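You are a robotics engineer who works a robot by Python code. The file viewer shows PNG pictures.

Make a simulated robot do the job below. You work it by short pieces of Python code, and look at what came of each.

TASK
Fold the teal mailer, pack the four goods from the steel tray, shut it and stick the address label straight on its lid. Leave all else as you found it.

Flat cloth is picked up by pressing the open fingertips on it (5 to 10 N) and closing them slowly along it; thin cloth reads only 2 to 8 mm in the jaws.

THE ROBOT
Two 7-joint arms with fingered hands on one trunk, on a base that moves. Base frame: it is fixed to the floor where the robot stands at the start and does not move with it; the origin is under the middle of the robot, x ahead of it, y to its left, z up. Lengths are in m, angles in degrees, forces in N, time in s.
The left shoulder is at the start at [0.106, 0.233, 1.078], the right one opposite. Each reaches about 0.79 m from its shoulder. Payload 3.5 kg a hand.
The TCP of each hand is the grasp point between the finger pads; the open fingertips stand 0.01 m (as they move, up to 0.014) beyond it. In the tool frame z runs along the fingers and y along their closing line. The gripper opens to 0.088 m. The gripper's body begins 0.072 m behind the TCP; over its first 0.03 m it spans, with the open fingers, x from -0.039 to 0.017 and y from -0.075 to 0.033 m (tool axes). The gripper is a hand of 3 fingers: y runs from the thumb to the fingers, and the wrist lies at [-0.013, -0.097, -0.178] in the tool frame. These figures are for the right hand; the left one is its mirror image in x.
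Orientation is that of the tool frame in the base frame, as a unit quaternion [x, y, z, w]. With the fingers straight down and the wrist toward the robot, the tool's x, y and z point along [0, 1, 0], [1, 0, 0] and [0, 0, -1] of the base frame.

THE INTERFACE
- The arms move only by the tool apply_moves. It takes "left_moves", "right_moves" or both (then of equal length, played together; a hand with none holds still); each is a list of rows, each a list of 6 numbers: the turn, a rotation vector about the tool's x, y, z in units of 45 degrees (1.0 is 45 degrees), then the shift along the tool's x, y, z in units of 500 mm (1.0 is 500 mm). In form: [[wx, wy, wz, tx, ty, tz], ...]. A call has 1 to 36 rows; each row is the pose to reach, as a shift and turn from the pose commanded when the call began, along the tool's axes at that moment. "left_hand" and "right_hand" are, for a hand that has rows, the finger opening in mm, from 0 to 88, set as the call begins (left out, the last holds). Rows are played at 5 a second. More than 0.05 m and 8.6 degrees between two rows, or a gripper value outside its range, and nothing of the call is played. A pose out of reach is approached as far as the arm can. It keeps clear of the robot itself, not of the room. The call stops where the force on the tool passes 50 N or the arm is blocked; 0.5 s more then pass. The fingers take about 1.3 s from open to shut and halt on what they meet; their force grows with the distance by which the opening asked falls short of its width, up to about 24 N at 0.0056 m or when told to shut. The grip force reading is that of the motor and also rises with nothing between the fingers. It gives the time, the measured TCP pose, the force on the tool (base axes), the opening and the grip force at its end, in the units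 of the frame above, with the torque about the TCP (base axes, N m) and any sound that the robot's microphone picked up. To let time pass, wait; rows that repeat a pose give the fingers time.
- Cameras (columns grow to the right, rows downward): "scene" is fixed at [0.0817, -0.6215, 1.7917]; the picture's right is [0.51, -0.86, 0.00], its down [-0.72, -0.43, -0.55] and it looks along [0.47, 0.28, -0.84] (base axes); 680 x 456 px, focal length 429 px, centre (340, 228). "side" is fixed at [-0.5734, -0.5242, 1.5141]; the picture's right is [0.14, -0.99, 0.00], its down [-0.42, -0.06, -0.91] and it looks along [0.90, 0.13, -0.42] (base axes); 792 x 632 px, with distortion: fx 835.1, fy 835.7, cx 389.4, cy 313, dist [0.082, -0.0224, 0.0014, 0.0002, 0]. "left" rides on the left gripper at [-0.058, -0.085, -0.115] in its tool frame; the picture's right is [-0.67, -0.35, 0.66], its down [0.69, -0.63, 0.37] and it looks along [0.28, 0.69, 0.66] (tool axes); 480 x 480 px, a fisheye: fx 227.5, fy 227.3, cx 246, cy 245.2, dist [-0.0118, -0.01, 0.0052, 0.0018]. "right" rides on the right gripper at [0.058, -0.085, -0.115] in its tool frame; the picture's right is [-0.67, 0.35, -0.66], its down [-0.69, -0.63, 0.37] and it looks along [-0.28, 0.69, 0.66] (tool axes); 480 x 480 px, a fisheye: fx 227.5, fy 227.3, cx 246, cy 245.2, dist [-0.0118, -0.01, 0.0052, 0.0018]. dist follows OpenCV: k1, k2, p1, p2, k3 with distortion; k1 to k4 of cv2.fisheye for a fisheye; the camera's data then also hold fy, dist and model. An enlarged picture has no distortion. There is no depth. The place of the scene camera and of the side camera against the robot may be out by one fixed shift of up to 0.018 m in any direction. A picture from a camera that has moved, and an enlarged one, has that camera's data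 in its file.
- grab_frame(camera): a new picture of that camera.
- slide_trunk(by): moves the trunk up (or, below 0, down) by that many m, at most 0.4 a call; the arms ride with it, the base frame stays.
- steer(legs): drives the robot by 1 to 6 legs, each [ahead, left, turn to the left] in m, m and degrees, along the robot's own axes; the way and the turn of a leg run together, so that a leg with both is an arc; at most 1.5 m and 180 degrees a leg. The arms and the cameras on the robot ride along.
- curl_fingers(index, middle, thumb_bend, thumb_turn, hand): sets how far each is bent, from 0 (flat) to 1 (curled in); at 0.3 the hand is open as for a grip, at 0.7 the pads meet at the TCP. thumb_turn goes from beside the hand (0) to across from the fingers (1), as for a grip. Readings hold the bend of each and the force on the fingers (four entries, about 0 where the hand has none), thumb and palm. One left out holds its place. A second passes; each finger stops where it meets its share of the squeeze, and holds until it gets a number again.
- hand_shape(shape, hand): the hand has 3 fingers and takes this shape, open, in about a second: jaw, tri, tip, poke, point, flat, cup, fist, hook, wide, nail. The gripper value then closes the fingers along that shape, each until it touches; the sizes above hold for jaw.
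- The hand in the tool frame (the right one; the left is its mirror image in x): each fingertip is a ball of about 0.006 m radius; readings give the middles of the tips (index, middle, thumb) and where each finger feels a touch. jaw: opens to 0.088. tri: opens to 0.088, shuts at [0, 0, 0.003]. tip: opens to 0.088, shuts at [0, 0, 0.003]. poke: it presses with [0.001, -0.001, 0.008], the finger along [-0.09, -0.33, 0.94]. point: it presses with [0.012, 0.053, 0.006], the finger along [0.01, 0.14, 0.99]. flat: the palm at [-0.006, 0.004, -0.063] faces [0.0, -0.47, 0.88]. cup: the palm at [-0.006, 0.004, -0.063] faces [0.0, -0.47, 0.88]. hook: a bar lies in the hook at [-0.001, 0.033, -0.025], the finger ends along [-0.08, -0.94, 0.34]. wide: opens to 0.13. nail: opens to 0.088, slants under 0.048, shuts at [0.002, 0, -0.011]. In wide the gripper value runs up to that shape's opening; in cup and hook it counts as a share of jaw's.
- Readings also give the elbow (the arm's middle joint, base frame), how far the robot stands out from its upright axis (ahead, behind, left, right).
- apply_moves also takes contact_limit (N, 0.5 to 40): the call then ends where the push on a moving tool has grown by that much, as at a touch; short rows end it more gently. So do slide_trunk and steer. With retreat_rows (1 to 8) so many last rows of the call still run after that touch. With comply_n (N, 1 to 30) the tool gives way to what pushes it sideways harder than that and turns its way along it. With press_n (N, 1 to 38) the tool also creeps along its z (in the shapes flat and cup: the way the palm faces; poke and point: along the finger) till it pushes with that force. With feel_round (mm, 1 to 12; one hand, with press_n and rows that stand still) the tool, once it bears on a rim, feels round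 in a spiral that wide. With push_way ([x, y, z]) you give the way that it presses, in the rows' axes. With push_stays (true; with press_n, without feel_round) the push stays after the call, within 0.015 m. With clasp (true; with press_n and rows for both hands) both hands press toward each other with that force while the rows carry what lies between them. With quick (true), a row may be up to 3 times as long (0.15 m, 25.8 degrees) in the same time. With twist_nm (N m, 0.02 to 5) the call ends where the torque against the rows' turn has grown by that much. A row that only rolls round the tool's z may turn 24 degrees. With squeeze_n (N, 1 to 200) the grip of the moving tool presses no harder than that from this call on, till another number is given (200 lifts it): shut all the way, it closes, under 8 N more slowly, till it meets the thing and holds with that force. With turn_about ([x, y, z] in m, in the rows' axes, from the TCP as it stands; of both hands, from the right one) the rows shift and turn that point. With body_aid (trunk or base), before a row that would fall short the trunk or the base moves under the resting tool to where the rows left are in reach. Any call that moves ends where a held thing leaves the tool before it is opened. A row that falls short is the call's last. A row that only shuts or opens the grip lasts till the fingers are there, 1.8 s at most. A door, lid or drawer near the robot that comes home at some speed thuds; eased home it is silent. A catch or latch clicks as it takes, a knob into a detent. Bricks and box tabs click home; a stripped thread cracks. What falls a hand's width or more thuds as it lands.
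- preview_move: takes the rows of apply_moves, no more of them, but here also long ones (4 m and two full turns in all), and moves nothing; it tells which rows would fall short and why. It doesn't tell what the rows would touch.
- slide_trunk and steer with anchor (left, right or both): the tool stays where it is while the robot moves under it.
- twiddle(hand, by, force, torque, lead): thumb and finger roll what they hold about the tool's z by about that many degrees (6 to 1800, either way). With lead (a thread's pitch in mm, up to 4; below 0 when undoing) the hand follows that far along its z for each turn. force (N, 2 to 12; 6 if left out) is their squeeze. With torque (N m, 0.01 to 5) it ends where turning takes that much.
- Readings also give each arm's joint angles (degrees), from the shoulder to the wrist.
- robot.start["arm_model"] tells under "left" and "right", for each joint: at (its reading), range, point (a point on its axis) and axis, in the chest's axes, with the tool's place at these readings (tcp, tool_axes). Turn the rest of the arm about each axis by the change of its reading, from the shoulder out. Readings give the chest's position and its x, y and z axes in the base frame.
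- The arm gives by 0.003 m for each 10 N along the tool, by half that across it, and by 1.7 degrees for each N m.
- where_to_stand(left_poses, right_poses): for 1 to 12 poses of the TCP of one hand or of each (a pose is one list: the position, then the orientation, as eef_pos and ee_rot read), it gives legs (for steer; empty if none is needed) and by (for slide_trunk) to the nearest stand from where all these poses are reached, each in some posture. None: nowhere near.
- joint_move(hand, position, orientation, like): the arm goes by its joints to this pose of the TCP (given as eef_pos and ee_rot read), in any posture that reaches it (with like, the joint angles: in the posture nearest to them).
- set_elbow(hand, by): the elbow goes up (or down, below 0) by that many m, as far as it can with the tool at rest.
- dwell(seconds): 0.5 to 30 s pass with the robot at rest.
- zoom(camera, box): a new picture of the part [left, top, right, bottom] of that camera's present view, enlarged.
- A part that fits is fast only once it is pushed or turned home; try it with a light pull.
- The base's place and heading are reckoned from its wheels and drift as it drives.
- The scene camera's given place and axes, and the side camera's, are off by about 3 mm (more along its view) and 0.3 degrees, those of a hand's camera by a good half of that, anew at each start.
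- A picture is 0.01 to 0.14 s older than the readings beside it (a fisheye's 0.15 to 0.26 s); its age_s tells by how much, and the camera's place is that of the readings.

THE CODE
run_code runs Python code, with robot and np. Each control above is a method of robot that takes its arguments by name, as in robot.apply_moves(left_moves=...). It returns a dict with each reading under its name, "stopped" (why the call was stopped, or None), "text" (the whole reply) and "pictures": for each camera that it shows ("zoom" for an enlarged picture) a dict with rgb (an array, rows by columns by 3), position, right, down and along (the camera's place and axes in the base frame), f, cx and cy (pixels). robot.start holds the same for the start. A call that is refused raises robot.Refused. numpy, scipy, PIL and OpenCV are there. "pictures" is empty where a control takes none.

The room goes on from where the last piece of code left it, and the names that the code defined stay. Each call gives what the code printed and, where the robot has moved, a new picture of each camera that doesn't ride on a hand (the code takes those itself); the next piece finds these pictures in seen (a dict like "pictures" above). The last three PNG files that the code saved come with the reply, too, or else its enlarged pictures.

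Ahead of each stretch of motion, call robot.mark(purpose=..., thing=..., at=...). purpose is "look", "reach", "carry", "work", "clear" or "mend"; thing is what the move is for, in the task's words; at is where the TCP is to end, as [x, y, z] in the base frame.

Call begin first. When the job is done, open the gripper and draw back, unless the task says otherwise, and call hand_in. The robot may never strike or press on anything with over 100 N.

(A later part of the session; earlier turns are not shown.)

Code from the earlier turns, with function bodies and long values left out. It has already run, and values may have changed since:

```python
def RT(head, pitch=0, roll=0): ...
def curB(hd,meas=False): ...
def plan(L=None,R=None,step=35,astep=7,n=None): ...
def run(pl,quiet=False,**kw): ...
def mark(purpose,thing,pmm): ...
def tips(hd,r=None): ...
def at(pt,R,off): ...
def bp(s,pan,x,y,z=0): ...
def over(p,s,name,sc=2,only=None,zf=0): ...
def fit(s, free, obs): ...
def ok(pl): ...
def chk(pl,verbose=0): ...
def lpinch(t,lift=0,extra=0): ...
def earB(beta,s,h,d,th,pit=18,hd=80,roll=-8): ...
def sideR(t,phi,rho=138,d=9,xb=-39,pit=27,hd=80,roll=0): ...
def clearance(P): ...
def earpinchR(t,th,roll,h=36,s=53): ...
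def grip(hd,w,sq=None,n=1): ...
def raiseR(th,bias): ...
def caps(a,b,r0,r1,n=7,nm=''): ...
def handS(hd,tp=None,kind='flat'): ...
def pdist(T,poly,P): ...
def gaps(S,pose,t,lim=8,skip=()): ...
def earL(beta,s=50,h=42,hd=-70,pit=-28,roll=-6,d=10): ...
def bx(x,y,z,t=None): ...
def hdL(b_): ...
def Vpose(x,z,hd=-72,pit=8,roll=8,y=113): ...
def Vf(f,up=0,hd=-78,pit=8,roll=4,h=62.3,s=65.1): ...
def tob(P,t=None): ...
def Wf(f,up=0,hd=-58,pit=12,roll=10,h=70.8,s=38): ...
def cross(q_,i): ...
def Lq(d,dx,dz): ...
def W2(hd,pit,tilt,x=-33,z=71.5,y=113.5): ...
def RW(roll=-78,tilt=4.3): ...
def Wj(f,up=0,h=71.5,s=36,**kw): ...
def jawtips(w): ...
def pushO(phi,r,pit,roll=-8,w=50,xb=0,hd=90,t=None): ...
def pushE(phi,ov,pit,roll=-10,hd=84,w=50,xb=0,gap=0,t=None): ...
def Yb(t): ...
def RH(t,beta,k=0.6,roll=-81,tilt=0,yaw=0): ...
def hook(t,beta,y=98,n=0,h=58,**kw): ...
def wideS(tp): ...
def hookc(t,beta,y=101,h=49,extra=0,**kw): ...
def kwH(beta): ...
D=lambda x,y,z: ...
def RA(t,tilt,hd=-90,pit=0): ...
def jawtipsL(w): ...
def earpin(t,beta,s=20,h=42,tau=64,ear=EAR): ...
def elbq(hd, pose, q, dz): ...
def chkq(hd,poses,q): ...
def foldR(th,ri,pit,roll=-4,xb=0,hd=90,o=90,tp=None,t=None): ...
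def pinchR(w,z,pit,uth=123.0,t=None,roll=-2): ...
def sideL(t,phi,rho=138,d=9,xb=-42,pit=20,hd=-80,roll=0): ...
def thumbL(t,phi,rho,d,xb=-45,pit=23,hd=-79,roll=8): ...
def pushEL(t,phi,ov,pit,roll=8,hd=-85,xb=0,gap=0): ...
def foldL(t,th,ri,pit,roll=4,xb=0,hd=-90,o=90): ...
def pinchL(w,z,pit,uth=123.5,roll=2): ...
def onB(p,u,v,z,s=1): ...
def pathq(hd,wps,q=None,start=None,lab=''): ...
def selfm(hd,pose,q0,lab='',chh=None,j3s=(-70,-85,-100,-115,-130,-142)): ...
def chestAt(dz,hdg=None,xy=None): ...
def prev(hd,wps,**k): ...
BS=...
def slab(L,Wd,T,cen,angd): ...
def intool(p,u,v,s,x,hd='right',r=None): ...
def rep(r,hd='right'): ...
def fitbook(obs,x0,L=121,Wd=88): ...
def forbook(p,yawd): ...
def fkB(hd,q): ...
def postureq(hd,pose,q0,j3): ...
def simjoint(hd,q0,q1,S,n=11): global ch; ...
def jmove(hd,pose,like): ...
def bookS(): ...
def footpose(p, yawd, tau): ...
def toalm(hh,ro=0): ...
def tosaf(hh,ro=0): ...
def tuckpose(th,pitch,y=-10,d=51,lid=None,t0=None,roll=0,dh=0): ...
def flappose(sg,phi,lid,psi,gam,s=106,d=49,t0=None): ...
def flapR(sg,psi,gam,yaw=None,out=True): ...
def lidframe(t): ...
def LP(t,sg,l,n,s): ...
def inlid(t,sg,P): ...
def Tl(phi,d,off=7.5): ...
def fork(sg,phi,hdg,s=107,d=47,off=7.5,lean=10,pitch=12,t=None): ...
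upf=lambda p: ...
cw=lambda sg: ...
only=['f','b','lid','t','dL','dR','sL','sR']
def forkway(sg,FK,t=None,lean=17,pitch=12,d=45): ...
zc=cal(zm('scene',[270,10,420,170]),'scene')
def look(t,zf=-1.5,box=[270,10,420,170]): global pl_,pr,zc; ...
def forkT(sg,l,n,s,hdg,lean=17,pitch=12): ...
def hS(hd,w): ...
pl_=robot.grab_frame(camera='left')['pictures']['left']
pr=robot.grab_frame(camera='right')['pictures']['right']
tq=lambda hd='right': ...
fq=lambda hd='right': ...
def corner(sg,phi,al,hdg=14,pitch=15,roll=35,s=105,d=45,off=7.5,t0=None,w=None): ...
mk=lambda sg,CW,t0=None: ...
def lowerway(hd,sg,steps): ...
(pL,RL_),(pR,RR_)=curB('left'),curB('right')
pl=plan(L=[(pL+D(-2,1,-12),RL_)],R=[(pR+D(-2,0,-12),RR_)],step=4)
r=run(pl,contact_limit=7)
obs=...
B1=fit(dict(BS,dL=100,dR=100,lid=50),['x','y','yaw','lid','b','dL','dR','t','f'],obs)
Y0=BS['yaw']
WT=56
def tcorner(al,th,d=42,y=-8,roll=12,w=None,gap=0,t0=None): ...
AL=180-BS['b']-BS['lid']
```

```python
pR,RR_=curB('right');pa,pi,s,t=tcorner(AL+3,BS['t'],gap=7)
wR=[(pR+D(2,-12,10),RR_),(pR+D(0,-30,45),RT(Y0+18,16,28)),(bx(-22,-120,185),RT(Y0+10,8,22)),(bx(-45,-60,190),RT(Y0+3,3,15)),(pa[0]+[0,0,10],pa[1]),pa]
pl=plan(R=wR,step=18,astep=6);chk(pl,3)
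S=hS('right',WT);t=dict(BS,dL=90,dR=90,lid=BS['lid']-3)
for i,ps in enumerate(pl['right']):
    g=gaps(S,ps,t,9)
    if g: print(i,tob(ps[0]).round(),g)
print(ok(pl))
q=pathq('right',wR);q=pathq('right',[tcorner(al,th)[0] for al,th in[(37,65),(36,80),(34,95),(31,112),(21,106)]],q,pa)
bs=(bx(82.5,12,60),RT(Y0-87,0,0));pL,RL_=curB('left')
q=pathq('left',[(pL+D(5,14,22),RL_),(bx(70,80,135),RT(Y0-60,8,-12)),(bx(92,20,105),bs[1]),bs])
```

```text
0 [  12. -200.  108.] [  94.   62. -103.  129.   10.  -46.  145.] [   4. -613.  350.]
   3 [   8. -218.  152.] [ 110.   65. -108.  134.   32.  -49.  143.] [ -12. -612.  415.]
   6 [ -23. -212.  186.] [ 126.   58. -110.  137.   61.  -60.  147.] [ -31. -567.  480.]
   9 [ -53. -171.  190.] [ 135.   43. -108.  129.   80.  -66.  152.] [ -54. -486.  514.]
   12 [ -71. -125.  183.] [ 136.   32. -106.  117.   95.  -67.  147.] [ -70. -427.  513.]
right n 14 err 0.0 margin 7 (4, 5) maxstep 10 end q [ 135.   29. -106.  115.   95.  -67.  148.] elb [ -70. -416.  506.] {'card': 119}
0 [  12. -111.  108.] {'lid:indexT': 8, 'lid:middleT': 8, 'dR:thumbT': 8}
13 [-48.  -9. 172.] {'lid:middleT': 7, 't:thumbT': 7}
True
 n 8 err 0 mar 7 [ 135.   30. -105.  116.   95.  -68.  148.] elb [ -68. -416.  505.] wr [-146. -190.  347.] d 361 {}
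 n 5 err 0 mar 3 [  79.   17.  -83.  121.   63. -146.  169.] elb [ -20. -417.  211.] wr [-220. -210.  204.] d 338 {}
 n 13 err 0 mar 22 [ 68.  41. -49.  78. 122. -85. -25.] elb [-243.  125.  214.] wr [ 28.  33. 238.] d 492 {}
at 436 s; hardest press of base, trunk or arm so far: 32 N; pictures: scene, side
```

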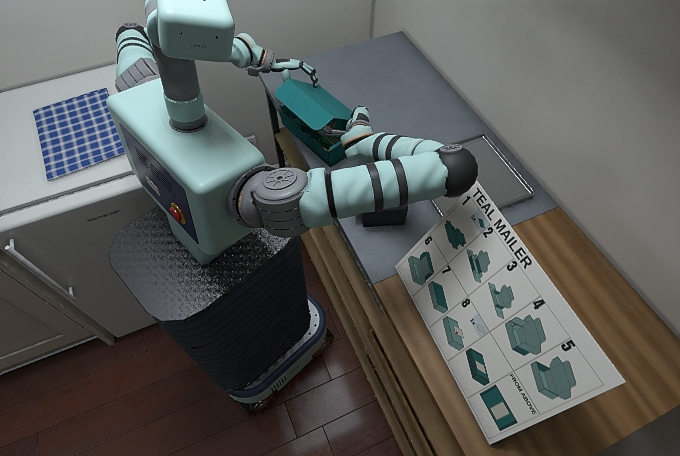

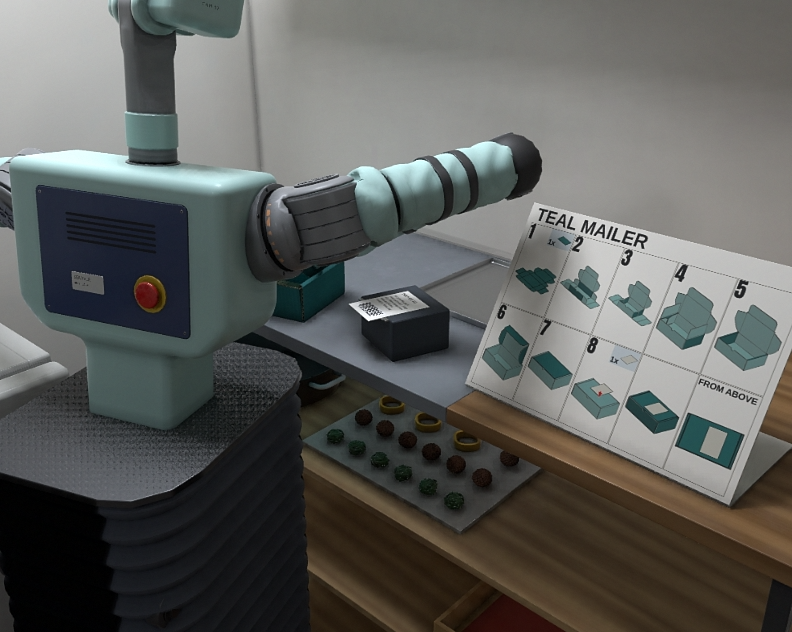

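```python
def tcorner(al,th,d=42,y=-8,roll=20,hdg=22,w=None,gap=0,t0=None):
    w=w or WT;t=dict(t0 or BS,t=th,dL=90,dR=90);t['lid']=180-al-t['b'];jt=jawtips(w)
    T=bp(t,'t',288.5+d,y,-3-6-gap)
    for pi in np.arange(-30,60,.25):
        ps=at(T,RT(t['yaw']+hdg,pi,roll),jt[2]);n=max(inlid(t,1,ps[0]+ps[1]@jt[i])[1] for i in(0,1))
        if n<=-7.5-gap: return ps,pi,inlid(t,1,ps[0]+ps[1]@jt[1])[2],t
WT=60
for hdg,roll in [(20,12),(22,22),(30,15)]:
    pa=tcorner(AL+3,BS['t'],gap=7,hdg=hdg,roll=roll)[0]
    wR=[(pR+D(2,-12,10),RR_),(pR+D(0,-30,45),RT(Y0+20,16,28)),(bx(-22,-120,185),RT(Y0+hdg,8,(roll+28)/2)),(bx(-45,-55,190),RT(Y0+hdg,3,roll)),(pa[0]+[0,0,10],pa[1]),pa]
    q=pathq('right',wR);L=[tcorner(al,th,hdg=hdg,roll=roll) for al,th in[(37,65),(36,80),(34,95),(31,112),(21,106)]]
    q=pathq('right',[l[0] for l in L],q,pa);print([(l[1],l[2]) for l in L],gaps(hS('right',WT),L[3][0],L[3][3],8))
```

```text
n 8 err 0 mar 9 [ 133.   33. -107.  115.   88.  -52.  124.] elb [ -57. -433.  500.] wr [-120. -198.  347.] d 365 {}
 n 5 err 0 mar 3 [ 115.   24. -111.  126.   46.  -93.  169.] elb [ -22. -395.  399.] wr [-176. -241.  212.] d 320 {}
[(np.float64(3.0), np.float64(114.5)), (np.float64(9.5), np.float64(109.1)), (np.float64(14.0), np.float64(100.4)), (np.float64(15.75), np.float64(86.7)), (np.float64(25.5), np.float64(90.8))] {'lid:indexT': 0, 'lid:index': 5, 'lid:middleT': 1, 'lid:middle': 6, 't:thumbT': 0, 't:thumb': 2}
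 n 8 err 0 mar 10 [ 135.   36. -113.  118.   72.  -36.  132.] elb [ -58. -448.  508.] wr [-101. -223.  336.] d 352 {}
 n 5 err 0 mar 6 [ 107.   31. -110.  127.   28.  -84.  166.] elb [   2. -440.  368.] wr [-153. -266.  199.] d 312 {}
[(np.float64(3.75), np.float64(114.8)), (np.float64(10.0), np.float64(109.2)), (np.float64(14.5), np.float64(100.5)), (np.float64(16.5), np.float64(87.0)), (np.float64(26.75), np.float64(91.6))] {'lid:indexT': 1, 'lid:index': 6, 'lid:middleT': 0, 'lid:middle': 5, 't:thumbT': 0, 't:thumb': 2}
 n 8 err 0 mar 12 [ 141.   32. -118.  117.   70.  -31.  126.] elb [ -83. -429.  529.] wr [-109. -214.  340.] d 356 {}
 n 5 err 0 mar 11 [ 111.   30. -112.  127.   27.  -80.  161.] elb [  -5. -429.  387.] wr [-151. -261.  205.] d 314 {}
[(np.float64(6.75), np.float64(120.4)), (np.float64(13.25), np.float64(115.3)), (np.float64(17.75), np.float64(106.7)), (np.float64(19.25), np.float64(92.8)), (np.float64(27.5), np.float64(95.5))] {'lid:indexT': 0, 'lid:index': 5, 'lid:middleT': 2, 'lid:middle': 7, 't:thumbT': 0, 't:thumb': 2}
at 436 s; hardest press of base, trunk or arm so far: 32 N; pictures: none, as the robot has not moved
```

```python
HG,RL2=28,18
tc=lambda al,th,**k: tcorner(al,th,hdg=HG,roll=RL2,**k)
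pa=tc(AL+3,BS['t'],gap=7)[0]
wR=[(pR+D(2,-12,10),RR_),(pR+D(0,-30,45),RT(Y0+23,16,28)),(bx(-22,-120,185),RT(Y0+HG,8,23)),(bx(-45,-50,190),RT(Y0+HG,4,RL2)),(pa[0]+[0,0,8],pa[1]),pa]
pl=plan(R=wR,step=18,astep=6);chk(pl)
S=hS('right',WT);t=dict(BS,dL=90,dR=90,lid=BS['lid']-3)
for i,ps in enumerate(pl['right']):
    g=gaps(S,ps,t,7)
    if g: print(i,tob(ps[0]).round(),g)
assert ok(pl)
mark('reach','tuck flap of the mailer',pa[0])
r=run(pl,right_hand=WT);rep(r,'left')
look(dict(BS,dR=90,lid=BS['lid']-3))
```

```text
right n 14 err 0.0 margin 12 (4, 5) maxstep 9 end q [ 142.   31. -120.  116.   68.  -27.  130.] elb [ -88. -429.  532.] {'card': 120}
13 [-50.   8. 173.] {'t:thumbT': 7}
t 439.4 stopped: None
  right B mm [ -79.6 -102.4  171.6] F [-0.1  0.4 -0.3] w 58.9 g 0.1 elb [ -82. -431.  531.] q [ 141.   32. -119.  117.   67.  -29.  130.]
   right joints allow a turn about the tool's z of: [70.0, -200.0] | hardest press of base, trunk or arm so far: 32 N | stops so far: 1
t 439.4 None tips [[-4.9, 30.3, 2.0], [9.8, 29.9, 2.1], [-0.5, -30.9, 3.6]] touch [[-3.6, 26.2, 6.7], [12.5, 27.9, 6.7], [-4.5, -28.3, 4.6]] [0.3, 4.3, 0.1, 0.0, 1.6, 0.1] F [0.8 1.3 4.1]
at 439 s; hardest press of base, trunk or arm so far: 32 N; pictures: scene, side, a.png, b.png, c.png
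```

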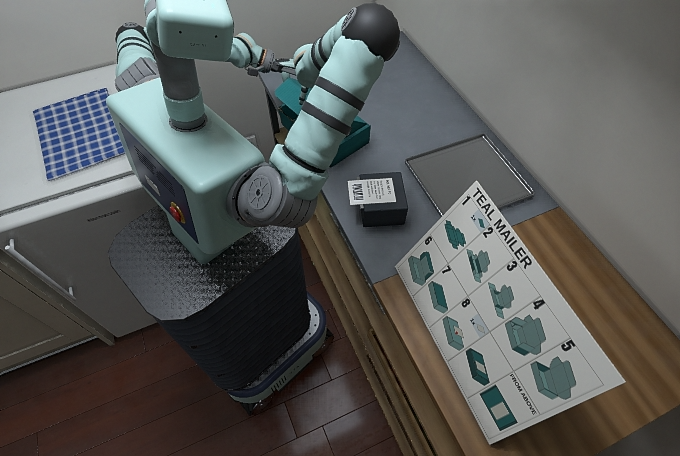

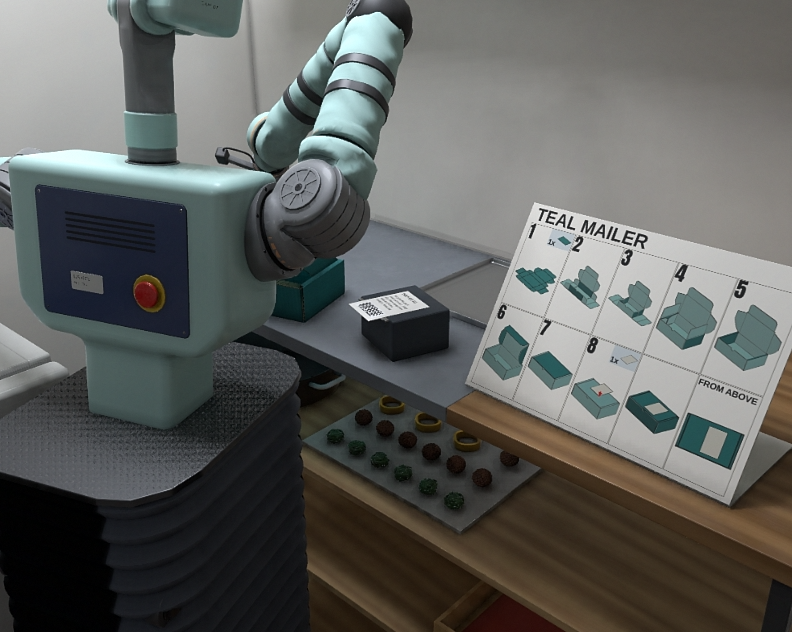

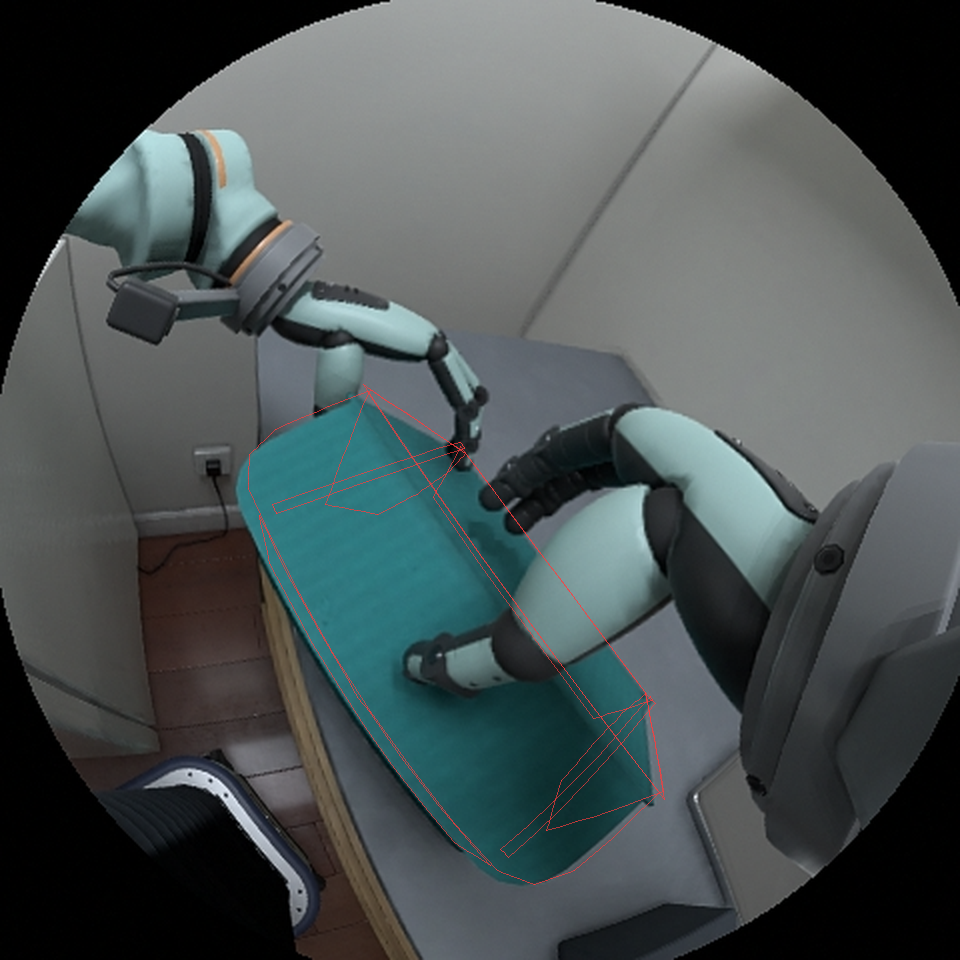

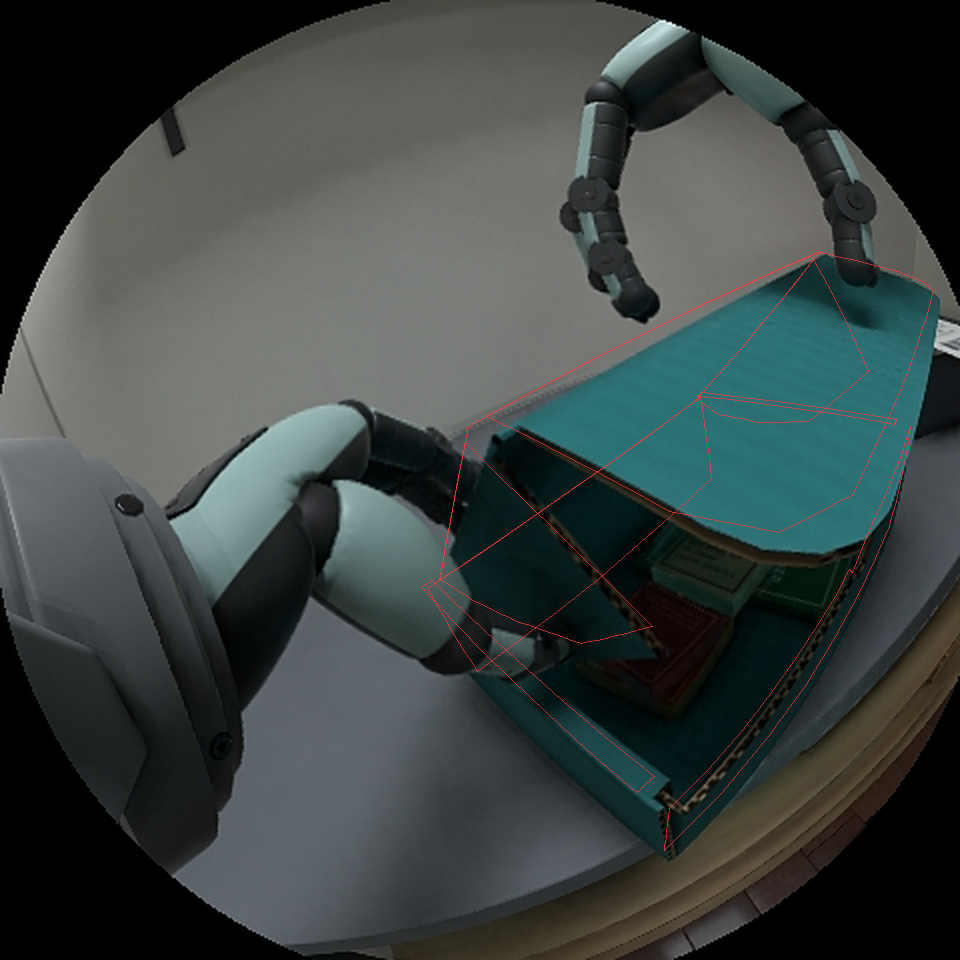

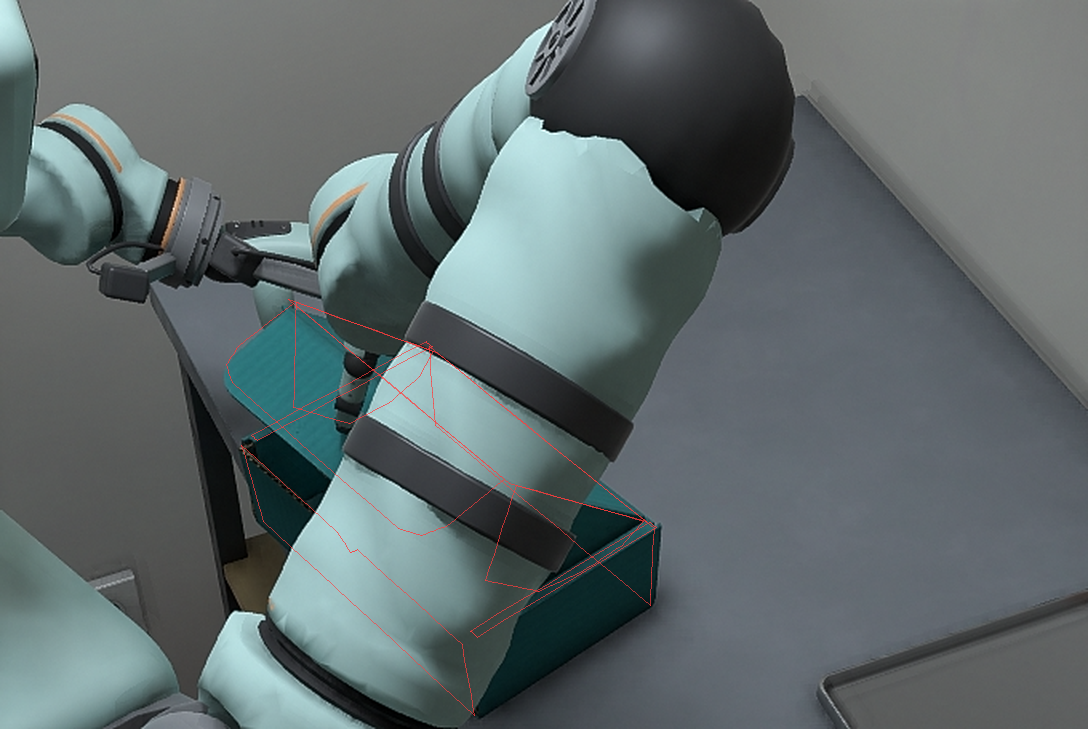

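```python
obs=[(pr,2,'lid',288.5,-105.5,-1.5,650,803),(pr,2,'lid',288.5,105.5,-1.5,360,395),(pr,2,'t',352,-81,-1.5,490,866),(pr,2,'t',352,81,-1.5,238,505),
(pl_,2,'dL',261,166,-1.5,664,652),(pl_,2,'lid',288.5,105.5,-1.5,495,442),(pl_,2,'lid',288.5,-105.5,-1.5,825,255),(pl_,2,'f',-144.5,113,-1.5,682,812),(pl_,2,'base',-76,117,-3,670,860),(pl_,2,'t',352,81,-1.5,862,545),
(zc,1.6,'f',-144.5,113,-1.5,243,447),(zc,1.6,'lid',288.5,105.5,-1.5,293,304),(zc,1.6,'base',-76,-117,-3,477,717),(zc,1.6,'base',75.5,-117,-3,655,604),(zc,1.6,'b',142.5,-113,-1.5,655,521)]
B1=fit(dict(BS,dR=90),['x','y','yaw','lid','b','dL','t','f'],obs)
print(180-B1['b']-B1['lid'])
over(pr,B1,'a.png',2,only=only,zf=-1.5);over(pl_,B1,'b.png',2,only=only,zf=-1.5)
for hd,sg in(('right',-1),('left',1)): print(hd,[inlid(B1,sg,x) for x in tips(hd)],(curB(hd,True)[0]-curB(hd)[0]).round(1))
```

```text
{'x': -29.9, 'y': -96.9, 'yaw': 16.5, 'lid': 50.7, 'b': 90.4, 'dL': 104.7, 't': 56.4, 'f': 84.2} res [3.1 2.9 1.1 2.7 2.6 1.6 2.4 1.5 1.9 0.8 1.6 5.5 3.4 2.  2.5]
38.89999999999999
right [array([-135.4,  -18.9,  136. ]), array([-124.5,  -19.6,  127.8]), array([-98.3,  19.3, 184.2])] [ 0.4  0.2 -1.2]
left [array([-26.5,  -4.5,  60.8]), array([-15.1,  -2.9,  51.6]), array([-6.2, 47.9, 85.5])] [ 1.2 -1.8  0.6]
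at 439 s; hardest press of base, trunk or arm so far: 32 N; pictures: a.png, b.png
```

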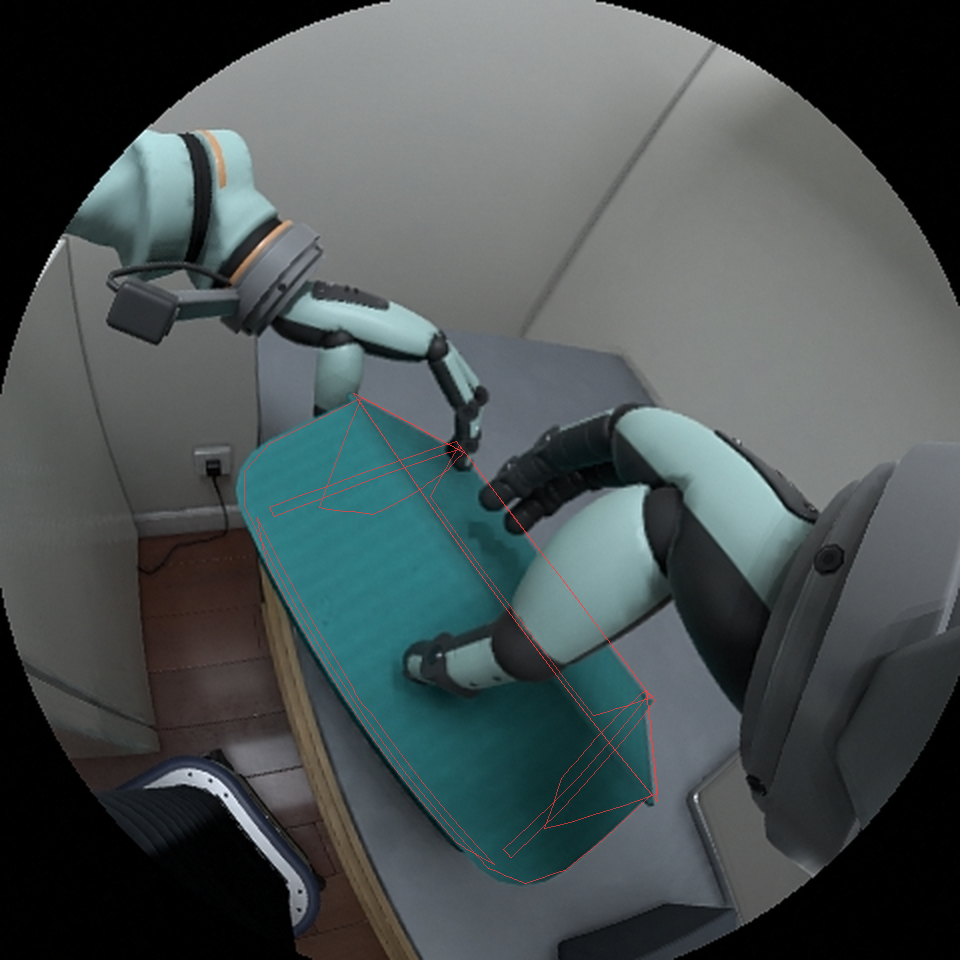

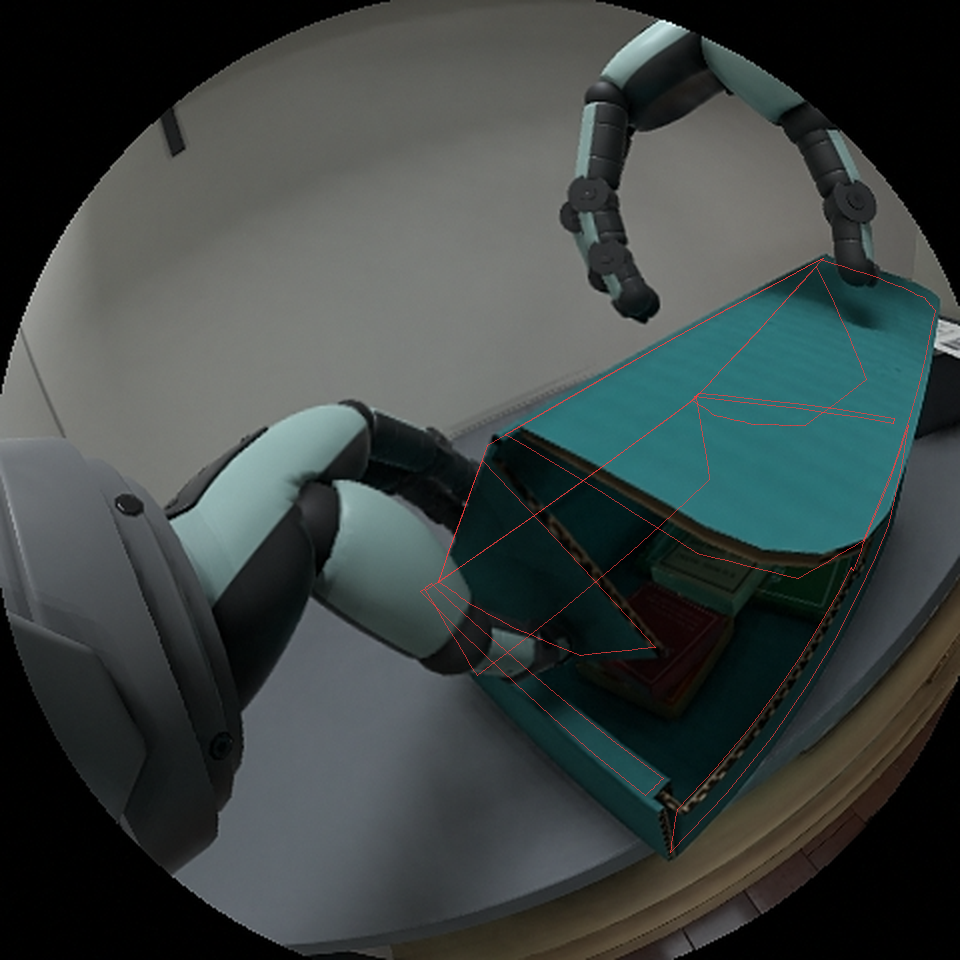

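```python
BS.update(B1);Y0=BS['yaw'];AL=180-BS['b']-BS['lid'];BS['b']=90;BS['lid']=90-AL
p1=tc(36,62)[0];pL,RL_=curB('left')
RBK=RT(Y0-87,0,0);hov=(bx(92,14,100),RBK)
wL=[(pL+D(4,14,14),RL_),(bx(50,112,135),RT(Y0-42,14,-20)),(bx(84,60,128),RT(Y0-72,4,-6)),hov]
pa_=plan(R=[p1],step=5)['right'];pb_=plan(L=wL,step=20,astep=6.5)['left']
pl={'right':pa_+[pa_[-1]]*len(pb_),'left':[curB('left')]*len(pa_)+pb_}
chk(pl)
t=dict(BS,lid=54,t=62,dL=90,dR=90);S=hS('left',70);SR=np.array([p1[0]+p1[1]@s[0] for s in hS('right',WT)]);rr_=np.array([s[1] for s in hS('right',WT)])
for i,ps in enumerate(pb_):
    P=np.array([ps[0]+ps[1]@s[0] for s in S]);dm=(np.linalg.norm(P[:,None]-SR[None],axis=2)-np.array([s[1] for s in S])[:,None]-rr_[None]).min()
    print(i,tob(ps[0]).round(),'hands %.0f'%dm,gaps(S,ps,t,8))
print(ok(pl))
```

```text
right n 18 err 0.0 margin 23 (4, 6) maxstep 3 end q [ 132.   34. -114.  121.   53.  -40.  142.] elb [ -52. -438.  494.] {}
left n 18 err 0.0 margin 21 (4, 0) maxstep 17 end q [ 72.  42. -48.  77. 125. -89. -22.] elb [-237.  125.  236.] {}
0 [  7. 108. 113.] hands 79 {'dL:thumbT': 5}
1 [ 18. 110. 119.] hands 82 {}
2 [ 29. 110. 124.] hands 85 {}
3 [ 40. 111. 130.] hands 89 {}
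4 [ 51. 111. 135.] hands 93 {}
5 [ 57. 101. 134.] hands 90 {}
6 [ 64.  91. 132.] hands 88 {}
7 [ 70.  81. 131.] hands 87 {}
8 [ 77.  71. 130.] hands 85 {}
9 [ 83.  61. 128.] hands 84 {}
10 [ 86.  46. 120.] hands 80 {}
11 [ 89.  30. 110.] hands 77 {}
12 [ 92.  14. 100.] hands 65 {}
True
at 439 s; hardest press of base, trunk or arm so far: 32 N; pictures: scene, side
```

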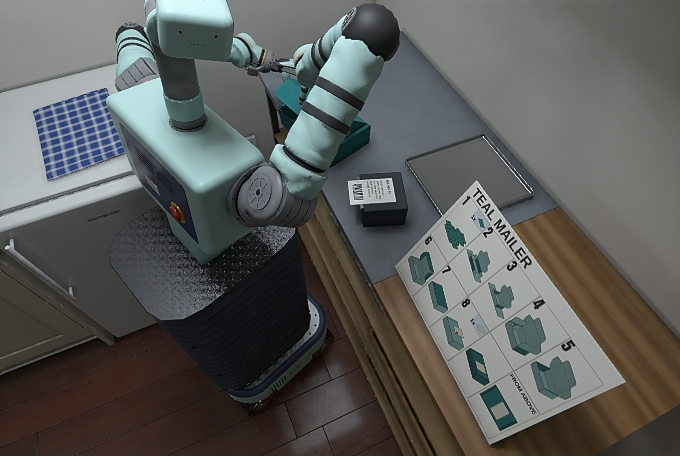

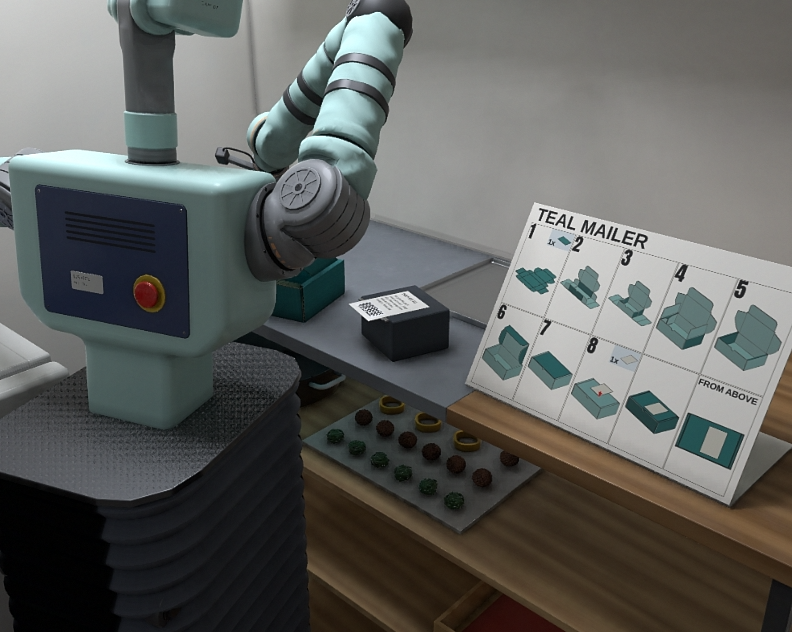

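```python
mark('work','lid of the mailer',p1[0])
r=run({'right':pa_},quiet=True);rep(r);rep(r,'left')
assert r['right_finger forces'][0]+r['right_finger forces'][1]+r['right_finger forces'][4]>0.5
mark('reach','back wall of the mailer',hov[0])
r=run({'left':pb_},left_hand=70);rep(r)
look(t)
```

```text
t 441.4 None tips [[4.8, 35.2, 3.1], [-8.8, 36.3, 3.5], [0.4, -36.4, 1.2]] touch [None, None, [-3.5, -39.5, 9.6]] [0.1, 0.0, 0.0, 0.0, 1.5, 0.0] F [-0.2 -0.5  1.4]
t 441.4 None tips [[-4.9, 30.3, 2.0], [8.9, 29.0, 3.4], [-0.5, -30.9, 3.6]] touch [None, [10.5, 27.3, 7.7], [-4.3, -28.4, 5.3]] [0.0, 2.1, 0.1, 0.1, 1.6, 0.0] F [0.  1.  1.2]
  ! left off by 3.4 mm 0.3 deg
t 444.5 stopped: None
  left B mm [ 56.6 -59.1  98.2] F [-0.   0.4  0.5] w 71.1 g 0.0 elb [-239.  128.  244.] q [ 73.  44. -51.  78. 126. -87. -23.]
   left joints allow a turn about the tool's z of: [70.0, -180.0] | hardest press of base, trunk or arm so far: 32 N | stops so far: 1
t 444.5 None tips [[4.8, 35.2, 3.1], [-8.8, 36.3, 3.5], [0.4, -36.4, 1.2]] touch [None, None, [-4.3, -38.2, 7.7]] [0.0, 0.0, 0.1, 0.0, 1.3, 0.0] F [-0.8 -0.8  0.4]
at 444 s; hardest press of base, trunk or arm so far: 32 N; pictures: scene, side, a.png, b.png, c.png
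```

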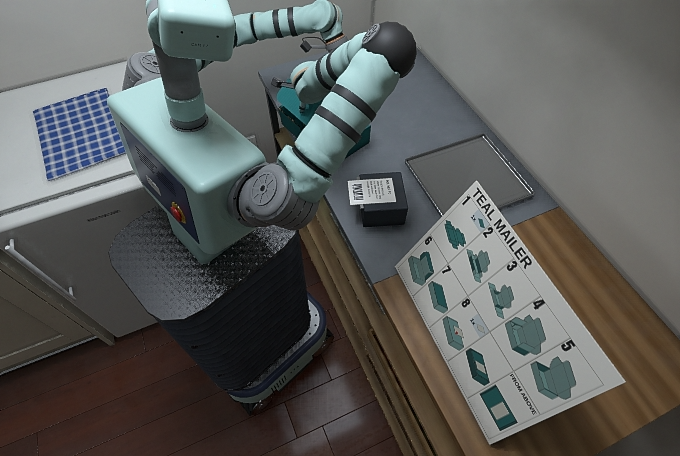

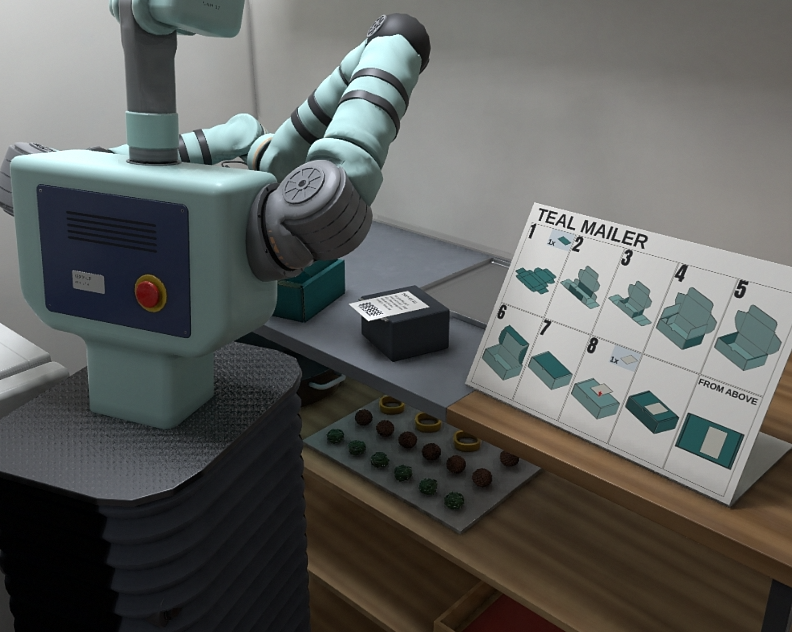

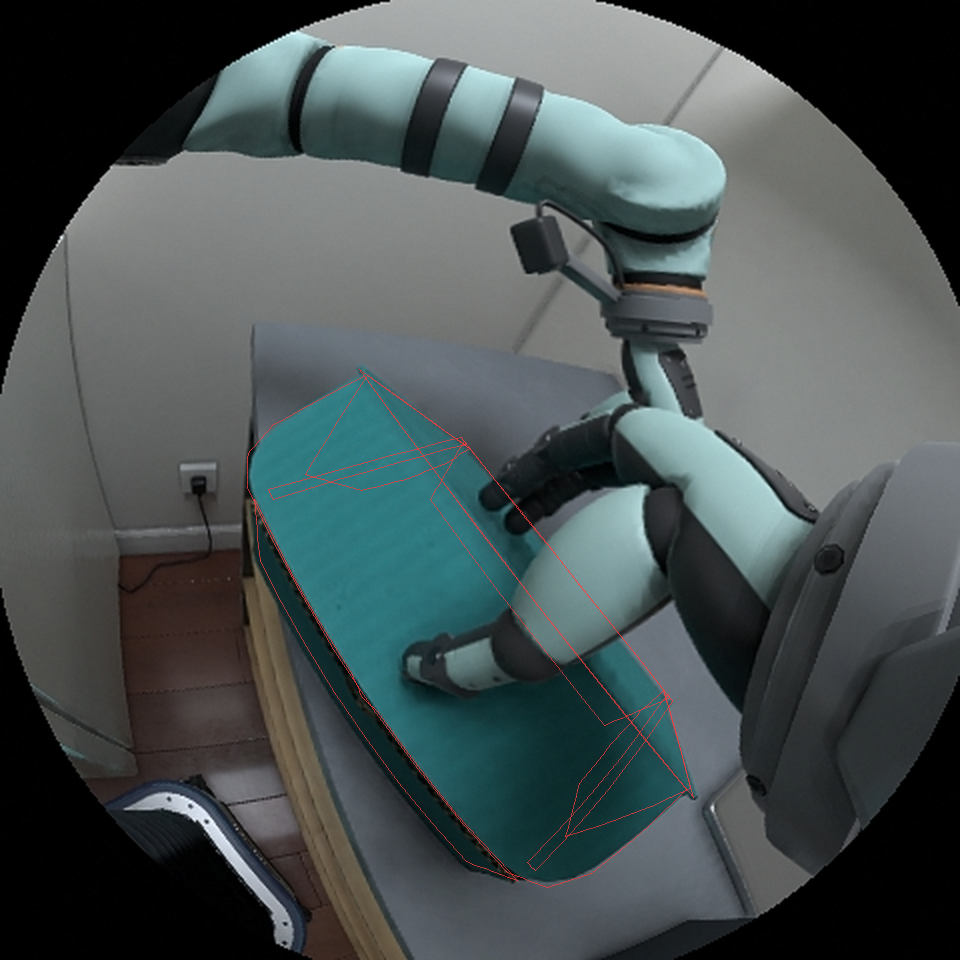

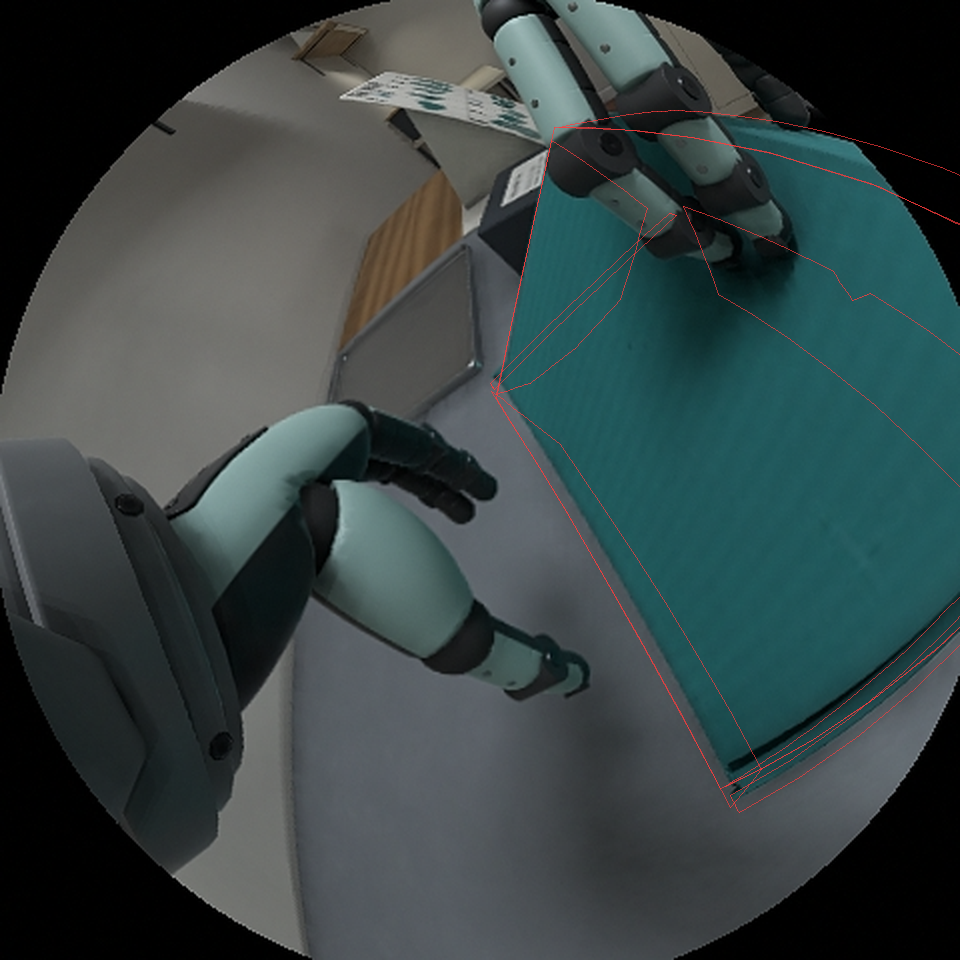

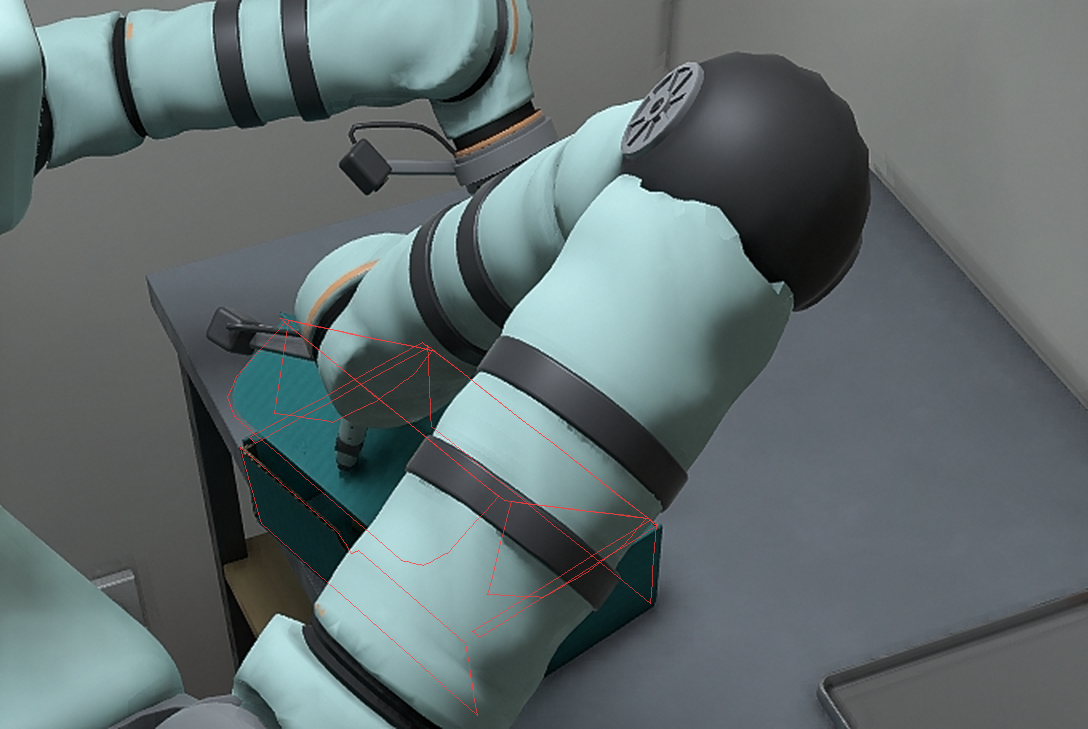

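```python
bk=(bx(81.5,14,58),RBK)
pl=plan(L=[(bx(86,14,70),RBK),bk],step=11);chk(pl);assert ok(pl)
mark('reach','back wall of the mailer',bk[0])
r=run(pl,quiet=True);rep(r,'left');print(tob(tips('left')[0]).round(1),tob(tips('left')[2]).round(1))
L=[tc(al,th) for al,th in[(35.5,72),(35,82),(34.5,92),(33.5,102),(32,112)]]
pl=plan(R=[l[0] for l in L],step=6,astep=4);chk(pl);assert ok(pl)
mark('work','tuck flap of the mailer',L[-1][0][0])
r=run(pl,contact_limit=8);rep(r);rep(r,'left');print(fq(),fq('left'))
t=L[-1][3];look(t)
```

```text
left n 4 err 0.0 margin 39 (5, 0) maxstep 1 end q [ 68.  43. -51.  79. 122. -83. -26.] elb [-247.  130.  219.] {}
t 445.8 None tips [[-5.6, 41.5, 3.2], [9.1, 41.2, 4.0], [0.2, -41.7, 2.9]] touch None [0.0, 0.1, 0.0, 0.0, 0.0, 0.1] F [1.1 0.  0.1]
[ 78.6 -29.7  55. ] [80.  53.7 55.5]
right n 7 err 0.0 margin 18 (7, 5) maxstep 6 end q [ 119.   34. -112.  123.   34.  -59.  154.] elb [ -15. -443.  433.] {}
t 447.8 stopped: None
  right B mm [-65.5 -99.6 119.9] F [-3.1 -2.5  2.5] w 61.3 g 0.1 elb [  -4. -454.  410.] q [ 115.   35. -107.  124.   38.  -63.  148.]
   right joints allow a turn about the tool's z of: [40.0, -340.0] | hardest press of base, trunk or arm so far: 32 N | stops so far: 1
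t 447.8 None tips [[4.8, 35.2, 3.1], [-8.8, 36.3, 3.5], [1.1, -38.1, 3.1]] touch [None, None, [-1.7, -35.3, 3.5]] [0.1, 0.1, 0.0, 0.1, 4.3, 0.0] F [-3.1 -2.5  2.5]
t 447.8 None tips [[-5.6, 41.5, 3.2], [9.1, 41.2, 4.0], [1.0, -41.3, 3.5]] touch [[-10.9, 43.1, -11.1], None, [-6.6, -41.8, -5.0]] [1.7, 0.0, 0.0, 0.0, 1.0, 0.0] F [2.  1.  0.3]
[-3.7 -1.5  2.5] [2.2 0.4 0.3]
at 448 s; hardest press of base, trunk or arm so far: 32 N; pictures: scene, side, a.png, b.png, c.png
```

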